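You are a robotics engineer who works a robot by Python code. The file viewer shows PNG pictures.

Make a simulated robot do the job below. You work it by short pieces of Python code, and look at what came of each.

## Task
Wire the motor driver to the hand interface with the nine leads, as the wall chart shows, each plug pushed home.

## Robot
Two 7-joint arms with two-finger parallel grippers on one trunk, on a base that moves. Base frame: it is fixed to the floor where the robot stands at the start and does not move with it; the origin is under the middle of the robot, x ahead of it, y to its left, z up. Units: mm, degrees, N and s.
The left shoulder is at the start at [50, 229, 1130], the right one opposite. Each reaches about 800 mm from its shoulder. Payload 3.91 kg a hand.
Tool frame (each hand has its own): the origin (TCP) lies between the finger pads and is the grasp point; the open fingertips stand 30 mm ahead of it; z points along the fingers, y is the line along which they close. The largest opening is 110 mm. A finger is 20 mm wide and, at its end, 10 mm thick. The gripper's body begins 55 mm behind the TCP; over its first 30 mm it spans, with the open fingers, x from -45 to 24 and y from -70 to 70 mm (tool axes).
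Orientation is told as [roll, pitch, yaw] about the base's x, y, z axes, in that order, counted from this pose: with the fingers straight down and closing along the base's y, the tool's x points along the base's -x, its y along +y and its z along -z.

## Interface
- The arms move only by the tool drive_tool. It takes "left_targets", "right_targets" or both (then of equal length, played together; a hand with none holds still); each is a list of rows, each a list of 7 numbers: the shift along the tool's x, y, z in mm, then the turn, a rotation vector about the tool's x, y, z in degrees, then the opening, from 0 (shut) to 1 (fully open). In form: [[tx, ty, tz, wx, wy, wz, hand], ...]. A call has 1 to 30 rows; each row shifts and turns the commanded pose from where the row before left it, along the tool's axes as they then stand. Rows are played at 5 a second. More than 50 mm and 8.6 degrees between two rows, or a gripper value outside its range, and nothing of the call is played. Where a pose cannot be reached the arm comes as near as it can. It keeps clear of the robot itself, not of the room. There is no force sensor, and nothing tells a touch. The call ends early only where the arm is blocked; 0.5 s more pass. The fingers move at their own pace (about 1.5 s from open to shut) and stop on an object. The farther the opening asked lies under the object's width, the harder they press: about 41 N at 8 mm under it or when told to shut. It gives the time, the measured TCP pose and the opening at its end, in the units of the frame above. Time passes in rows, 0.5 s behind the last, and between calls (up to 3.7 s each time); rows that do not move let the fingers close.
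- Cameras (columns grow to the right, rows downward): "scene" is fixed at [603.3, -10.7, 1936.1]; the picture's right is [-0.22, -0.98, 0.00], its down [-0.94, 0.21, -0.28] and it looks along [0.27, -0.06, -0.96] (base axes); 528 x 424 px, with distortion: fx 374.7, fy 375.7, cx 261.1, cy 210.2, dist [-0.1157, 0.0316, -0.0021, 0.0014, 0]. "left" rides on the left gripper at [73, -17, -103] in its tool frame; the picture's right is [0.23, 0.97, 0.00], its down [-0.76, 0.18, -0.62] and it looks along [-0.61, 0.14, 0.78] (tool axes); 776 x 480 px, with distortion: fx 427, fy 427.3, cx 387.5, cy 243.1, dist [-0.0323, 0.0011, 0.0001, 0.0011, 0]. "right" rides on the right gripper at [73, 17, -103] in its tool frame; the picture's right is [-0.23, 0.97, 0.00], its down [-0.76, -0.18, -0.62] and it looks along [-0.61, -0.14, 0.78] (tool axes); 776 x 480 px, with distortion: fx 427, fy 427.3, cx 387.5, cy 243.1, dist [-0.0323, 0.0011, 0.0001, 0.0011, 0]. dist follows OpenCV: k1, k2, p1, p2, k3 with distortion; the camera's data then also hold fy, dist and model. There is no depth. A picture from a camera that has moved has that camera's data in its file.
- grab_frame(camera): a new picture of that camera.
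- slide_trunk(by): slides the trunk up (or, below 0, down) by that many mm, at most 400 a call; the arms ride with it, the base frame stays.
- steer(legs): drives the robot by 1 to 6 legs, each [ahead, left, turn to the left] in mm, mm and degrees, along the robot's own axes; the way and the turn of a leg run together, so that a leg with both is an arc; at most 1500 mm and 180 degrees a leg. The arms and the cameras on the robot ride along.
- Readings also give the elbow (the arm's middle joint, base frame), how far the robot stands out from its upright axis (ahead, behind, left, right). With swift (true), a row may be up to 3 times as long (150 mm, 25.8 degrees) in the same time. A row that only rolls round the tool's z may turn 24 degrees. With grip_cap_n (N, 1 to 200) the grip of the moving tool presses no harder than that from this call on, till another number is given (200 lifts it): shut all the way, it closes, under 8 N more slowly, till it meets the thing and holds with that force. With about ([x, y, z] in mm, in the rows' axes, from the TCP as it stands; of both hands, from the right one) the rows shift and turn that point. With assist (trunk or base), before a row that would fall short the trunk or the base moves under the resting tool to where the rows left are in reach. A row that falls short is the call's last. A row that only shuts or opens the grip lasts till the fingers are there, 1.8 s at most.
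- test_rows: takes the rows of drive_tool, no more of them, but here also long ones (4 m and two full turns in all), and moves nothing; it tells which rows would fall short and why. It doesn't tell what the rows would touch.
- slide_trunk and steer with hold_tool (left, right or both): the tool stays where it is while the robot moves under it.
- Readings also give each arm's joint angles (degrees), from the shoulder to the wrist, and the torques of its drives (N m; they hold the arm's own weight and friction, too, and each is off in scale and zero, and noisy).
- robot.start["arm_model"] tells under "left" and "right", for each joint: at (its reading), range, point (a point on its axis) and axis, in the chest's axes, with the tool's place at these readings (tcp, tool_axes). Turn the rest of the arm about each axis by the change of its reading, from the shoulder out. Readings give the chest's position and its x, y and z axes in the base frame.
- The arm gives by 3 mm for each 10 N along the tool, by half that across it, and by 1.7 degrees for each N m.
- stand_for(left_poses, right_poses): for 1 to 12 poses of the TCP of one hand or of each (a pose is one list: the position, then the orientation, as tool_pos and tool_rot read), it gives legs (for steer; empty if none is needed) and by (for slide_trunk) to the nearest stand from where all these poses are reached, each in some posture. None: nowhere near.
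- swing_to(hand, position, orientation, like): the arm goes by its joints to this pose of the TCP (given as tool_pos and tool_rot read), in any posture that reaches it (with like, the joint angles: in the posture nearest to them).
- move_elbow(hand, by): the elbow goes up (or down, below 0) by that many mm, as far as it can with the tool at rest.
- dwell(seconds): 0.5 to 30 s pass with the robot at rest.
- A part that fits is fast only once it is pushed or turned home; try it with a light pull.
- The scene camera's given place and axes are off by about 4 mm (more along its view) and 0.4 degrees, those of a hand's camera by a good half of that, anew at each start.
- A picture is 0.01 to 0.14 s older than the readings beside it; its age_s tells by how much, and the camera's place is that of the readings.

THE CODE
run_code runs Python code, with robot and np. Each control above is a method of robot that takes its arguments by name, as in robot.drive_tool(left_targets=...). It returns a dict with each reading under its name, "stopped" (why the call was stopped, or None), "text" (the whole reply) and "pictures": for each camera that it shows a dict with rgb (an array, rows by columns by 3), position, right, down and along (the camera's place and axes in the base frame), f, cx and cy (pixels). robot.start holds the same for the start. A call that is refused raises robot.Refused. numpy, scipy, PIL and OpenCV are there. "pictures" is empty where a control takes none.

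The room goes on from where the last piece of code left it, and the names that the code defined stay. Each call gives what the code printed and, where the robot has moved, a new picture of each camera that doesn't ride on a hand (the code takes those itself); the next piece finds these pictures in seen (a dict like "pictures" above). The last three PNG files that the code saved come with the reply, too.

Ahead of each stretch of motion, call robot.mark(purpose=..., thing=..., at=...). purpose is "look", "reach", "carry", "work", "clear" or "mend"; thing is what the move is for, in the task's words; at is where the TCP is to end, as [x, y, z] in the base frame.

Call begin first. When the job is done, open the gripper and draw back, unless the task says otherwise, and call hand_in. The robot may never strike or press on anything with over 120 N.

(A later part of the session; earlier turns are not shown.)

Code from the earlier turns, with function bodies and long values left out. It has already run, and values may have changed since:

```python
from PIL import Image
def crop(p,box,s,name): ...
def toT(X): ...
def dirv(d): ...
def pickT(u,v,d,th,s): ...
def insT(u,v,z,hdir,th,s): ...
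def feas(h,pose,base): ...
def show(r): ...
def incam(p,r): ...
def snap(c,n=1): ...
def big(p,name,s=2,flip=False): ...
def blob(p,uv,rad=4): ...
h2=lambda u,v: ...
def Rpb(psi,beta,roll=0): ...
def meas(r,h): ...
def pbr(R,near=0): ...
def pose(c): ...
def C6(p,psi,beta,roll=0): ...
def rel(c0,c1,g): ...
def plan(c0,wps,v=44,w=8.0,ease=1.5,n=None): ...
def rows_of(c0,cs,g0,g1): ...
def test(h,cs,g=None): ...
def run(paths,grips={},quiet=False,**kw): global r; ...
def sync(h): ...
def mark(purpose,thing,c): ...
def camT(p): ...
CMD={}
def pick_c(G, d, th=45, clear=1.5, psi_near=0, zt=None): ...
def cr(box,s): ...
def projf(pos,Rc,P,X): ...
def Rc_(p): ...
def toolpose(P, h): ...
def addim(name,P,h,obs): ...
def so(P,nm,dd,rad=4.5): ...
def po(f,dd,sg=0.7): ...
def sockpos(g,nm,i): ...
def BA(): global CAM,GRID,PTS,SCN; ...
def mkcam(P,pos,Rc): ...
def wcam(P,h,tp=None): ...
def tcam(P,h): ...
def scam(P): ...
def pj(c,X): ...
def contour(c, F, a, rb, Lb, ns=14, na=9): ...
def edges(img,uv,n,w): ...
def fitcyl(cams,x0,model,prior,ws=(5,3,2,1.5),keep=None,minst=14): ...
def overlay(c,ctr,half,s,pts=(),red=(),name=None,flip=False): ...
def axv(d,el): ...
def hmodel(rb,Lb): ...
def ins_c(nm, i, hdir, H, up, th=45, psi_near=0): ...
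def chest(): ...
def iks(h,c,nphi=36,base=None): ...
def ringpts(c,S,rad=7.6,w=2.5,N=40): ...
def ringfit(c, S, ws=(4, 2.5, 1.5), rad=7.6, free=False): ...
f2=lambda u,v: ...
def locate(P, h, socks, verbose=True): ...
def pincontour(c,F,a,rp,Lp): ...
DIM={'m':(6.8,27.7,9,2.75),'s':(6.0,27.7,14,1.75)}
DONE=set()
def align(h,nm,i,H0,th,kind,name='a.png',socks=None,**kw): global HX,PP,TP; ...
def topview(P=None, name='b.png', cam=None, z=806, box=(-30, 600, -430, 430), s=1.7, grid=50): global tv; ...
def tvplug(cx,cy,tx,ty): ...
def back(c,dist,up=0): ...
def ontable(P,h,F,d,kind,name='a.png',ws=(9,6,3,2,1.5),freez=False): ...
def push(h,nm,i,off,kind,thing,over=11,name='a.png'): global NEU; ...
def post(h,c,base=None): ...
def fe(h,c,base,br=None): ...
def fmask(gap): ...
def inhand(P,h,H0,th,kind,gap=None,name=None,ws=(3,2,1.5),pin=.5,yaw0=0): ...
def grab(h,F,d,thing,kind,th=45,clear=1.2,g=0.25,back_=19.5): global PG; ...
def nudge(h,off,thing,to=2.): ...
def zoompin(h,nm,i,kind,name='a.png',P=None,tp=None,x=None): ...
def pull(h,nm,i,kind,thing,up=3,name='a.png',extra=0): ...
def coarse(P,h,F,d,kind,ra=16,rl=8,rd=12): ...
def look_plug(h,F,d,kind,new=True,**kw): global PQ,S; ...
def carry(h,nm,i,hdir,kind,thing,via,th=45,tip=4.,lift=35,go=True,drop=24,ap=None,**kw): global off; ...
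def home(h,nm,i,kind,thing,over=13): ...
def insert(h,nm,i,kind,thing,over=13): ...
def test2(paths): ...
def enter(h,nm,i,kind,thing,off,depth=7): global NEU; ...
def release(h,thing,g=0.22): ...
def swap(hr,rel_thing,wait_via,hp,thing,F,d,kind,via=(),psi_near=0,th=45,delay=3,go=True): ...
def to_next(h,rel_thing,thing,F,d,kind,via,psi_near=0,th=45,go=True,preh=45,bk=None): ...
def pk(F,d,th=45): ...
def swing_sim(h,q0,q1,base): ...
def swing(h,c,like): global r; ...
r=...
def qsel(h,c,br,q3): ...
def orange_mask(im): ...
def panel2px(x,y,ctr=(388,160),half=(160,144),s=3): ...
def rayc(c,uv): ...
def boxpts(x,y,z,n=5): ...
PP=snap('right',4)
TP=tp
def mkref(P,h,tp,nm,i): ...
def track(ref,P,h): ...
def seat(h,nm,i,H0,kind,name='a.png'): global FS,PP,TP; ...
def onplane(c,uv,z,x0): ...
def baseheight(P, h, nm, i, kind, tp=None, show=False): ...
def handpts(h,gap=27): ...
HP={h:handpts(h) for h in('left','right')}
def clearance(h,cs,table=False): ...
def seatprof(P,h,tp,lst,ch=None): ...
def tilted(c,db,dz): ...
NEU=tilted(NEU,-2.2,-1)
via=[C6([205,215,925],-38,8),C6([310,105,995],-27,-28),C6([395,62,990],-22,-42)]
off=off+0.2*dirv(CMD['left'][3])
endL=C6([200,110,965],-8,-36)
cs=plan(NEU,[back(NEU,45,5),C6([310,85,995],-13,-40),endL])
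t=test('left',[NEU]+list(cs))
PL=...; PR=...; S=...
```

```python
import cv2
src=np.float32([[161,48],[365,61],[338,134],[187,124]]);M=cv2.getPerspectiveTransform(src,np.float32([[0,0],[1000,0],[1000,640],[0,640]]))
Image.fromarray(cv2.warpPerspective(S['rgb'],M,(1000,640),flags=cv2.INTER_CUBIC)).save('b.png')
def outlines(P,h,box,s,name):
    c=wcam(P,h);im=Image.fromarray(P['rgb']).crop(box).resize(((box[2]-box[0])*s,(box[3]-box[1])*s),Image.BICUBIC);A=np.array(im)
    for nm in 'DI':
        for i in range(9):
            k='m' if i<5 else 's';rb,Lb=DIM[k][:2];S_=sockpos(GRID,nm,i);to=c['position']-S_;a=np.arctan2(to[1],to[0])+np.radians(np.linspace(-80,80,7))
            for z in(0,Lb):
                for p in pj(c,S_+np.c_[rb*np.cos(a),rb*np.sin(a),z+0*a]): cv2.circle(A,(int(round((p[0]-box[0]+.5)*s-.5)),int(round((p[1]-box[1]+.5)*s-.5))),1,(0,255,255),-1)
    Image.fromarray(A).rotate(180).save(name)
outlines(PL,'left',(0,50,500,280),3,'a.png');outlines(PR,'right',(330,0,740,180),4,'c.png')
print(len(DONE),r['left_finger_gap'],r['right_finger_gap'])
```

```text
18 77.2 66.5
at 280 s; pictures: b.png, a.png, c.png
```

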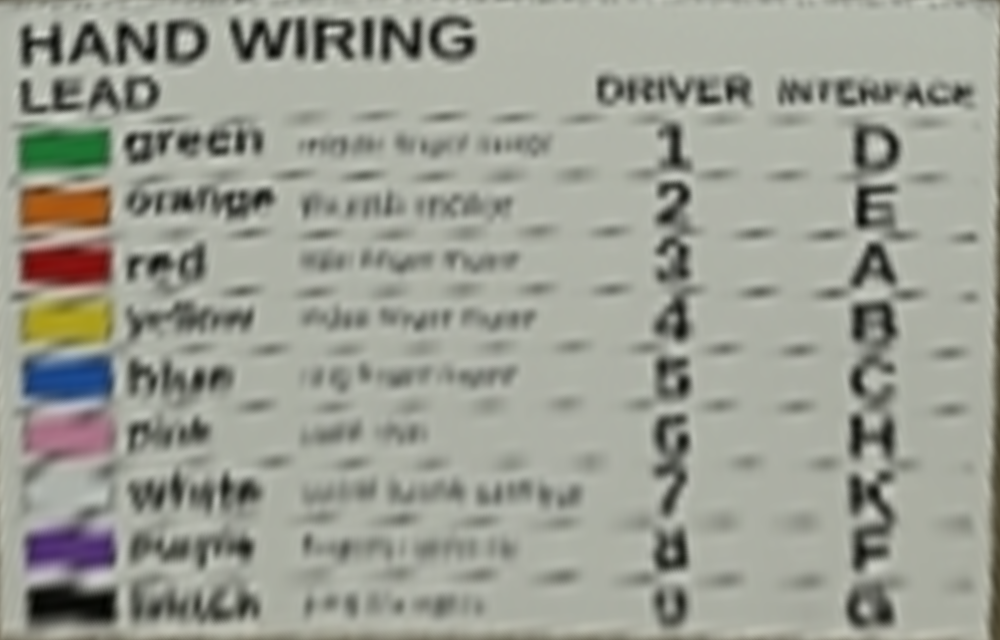

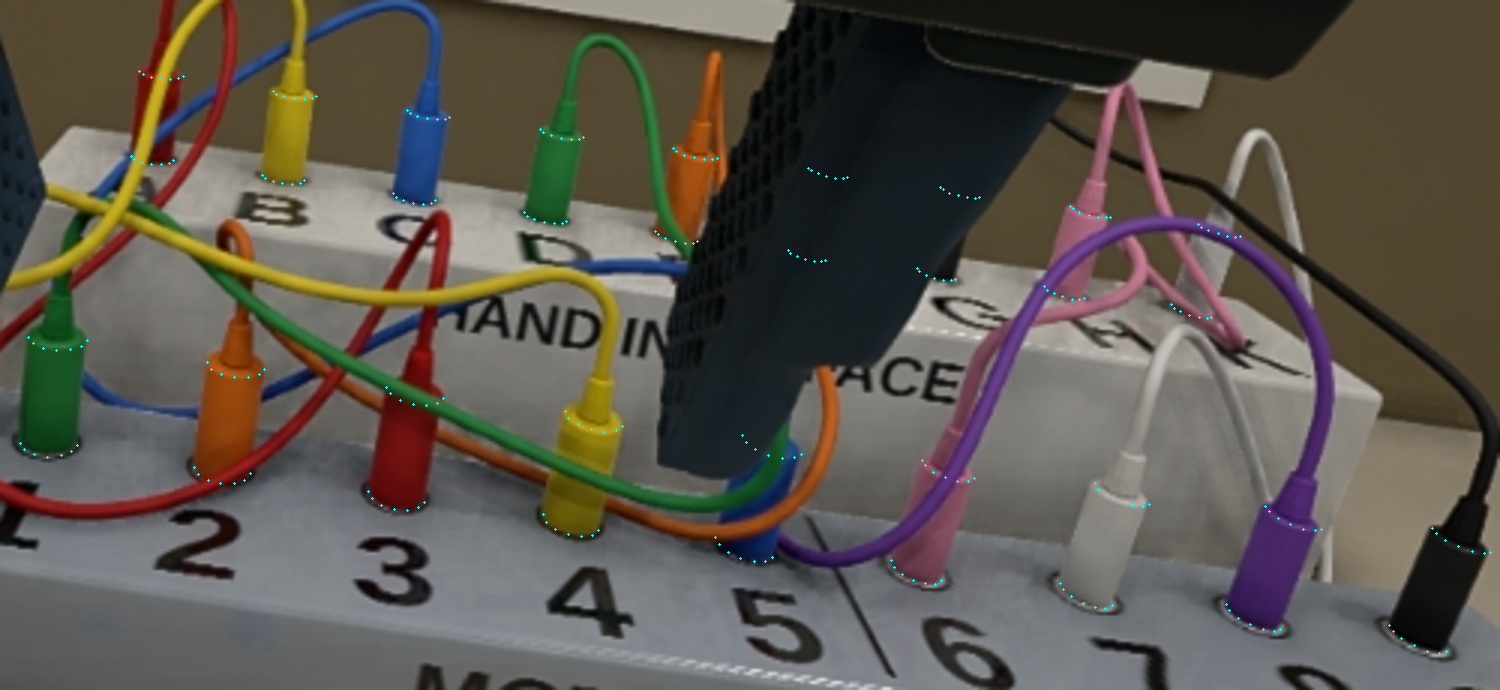

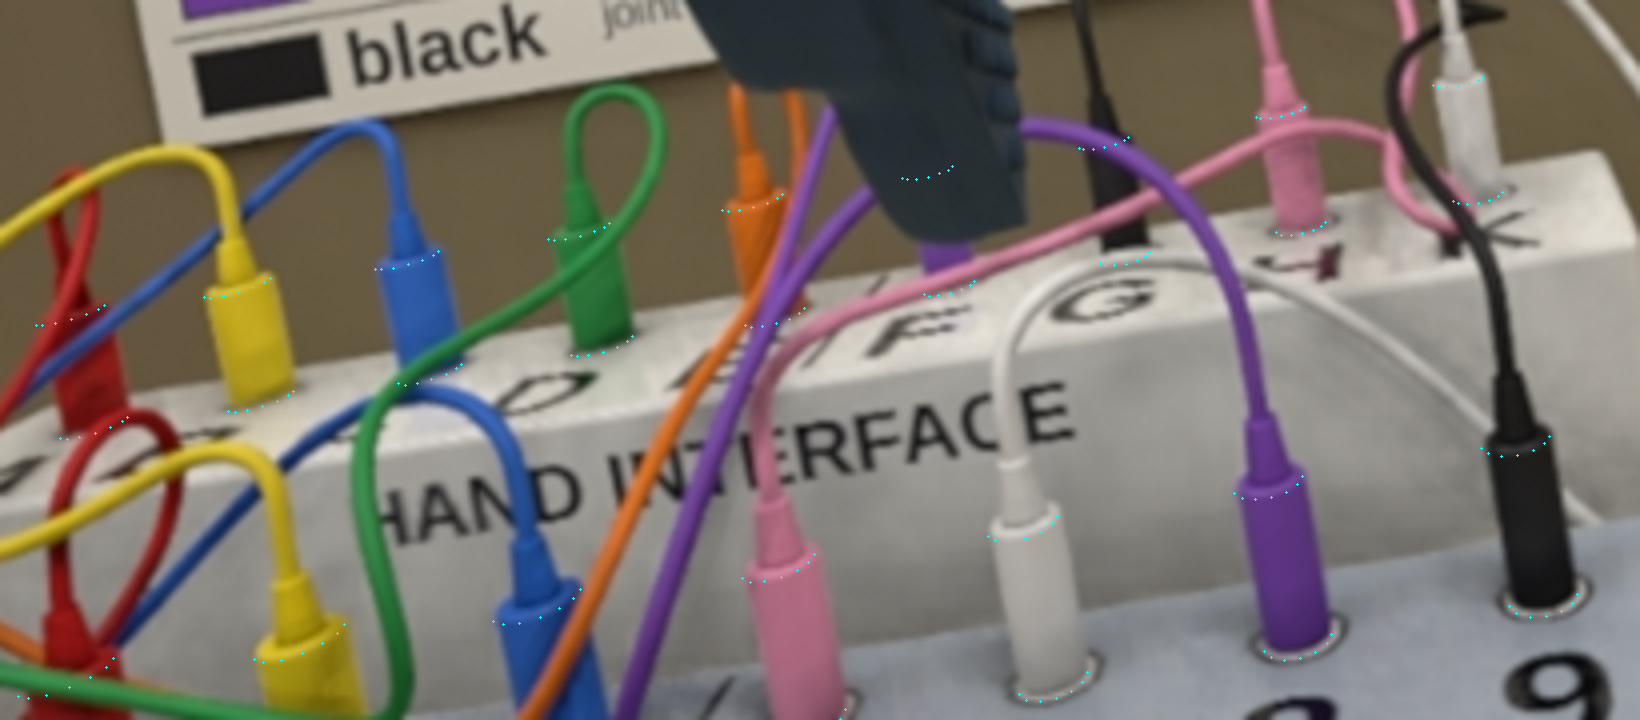

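Request:
hand_in()

```text
Handed in.
```

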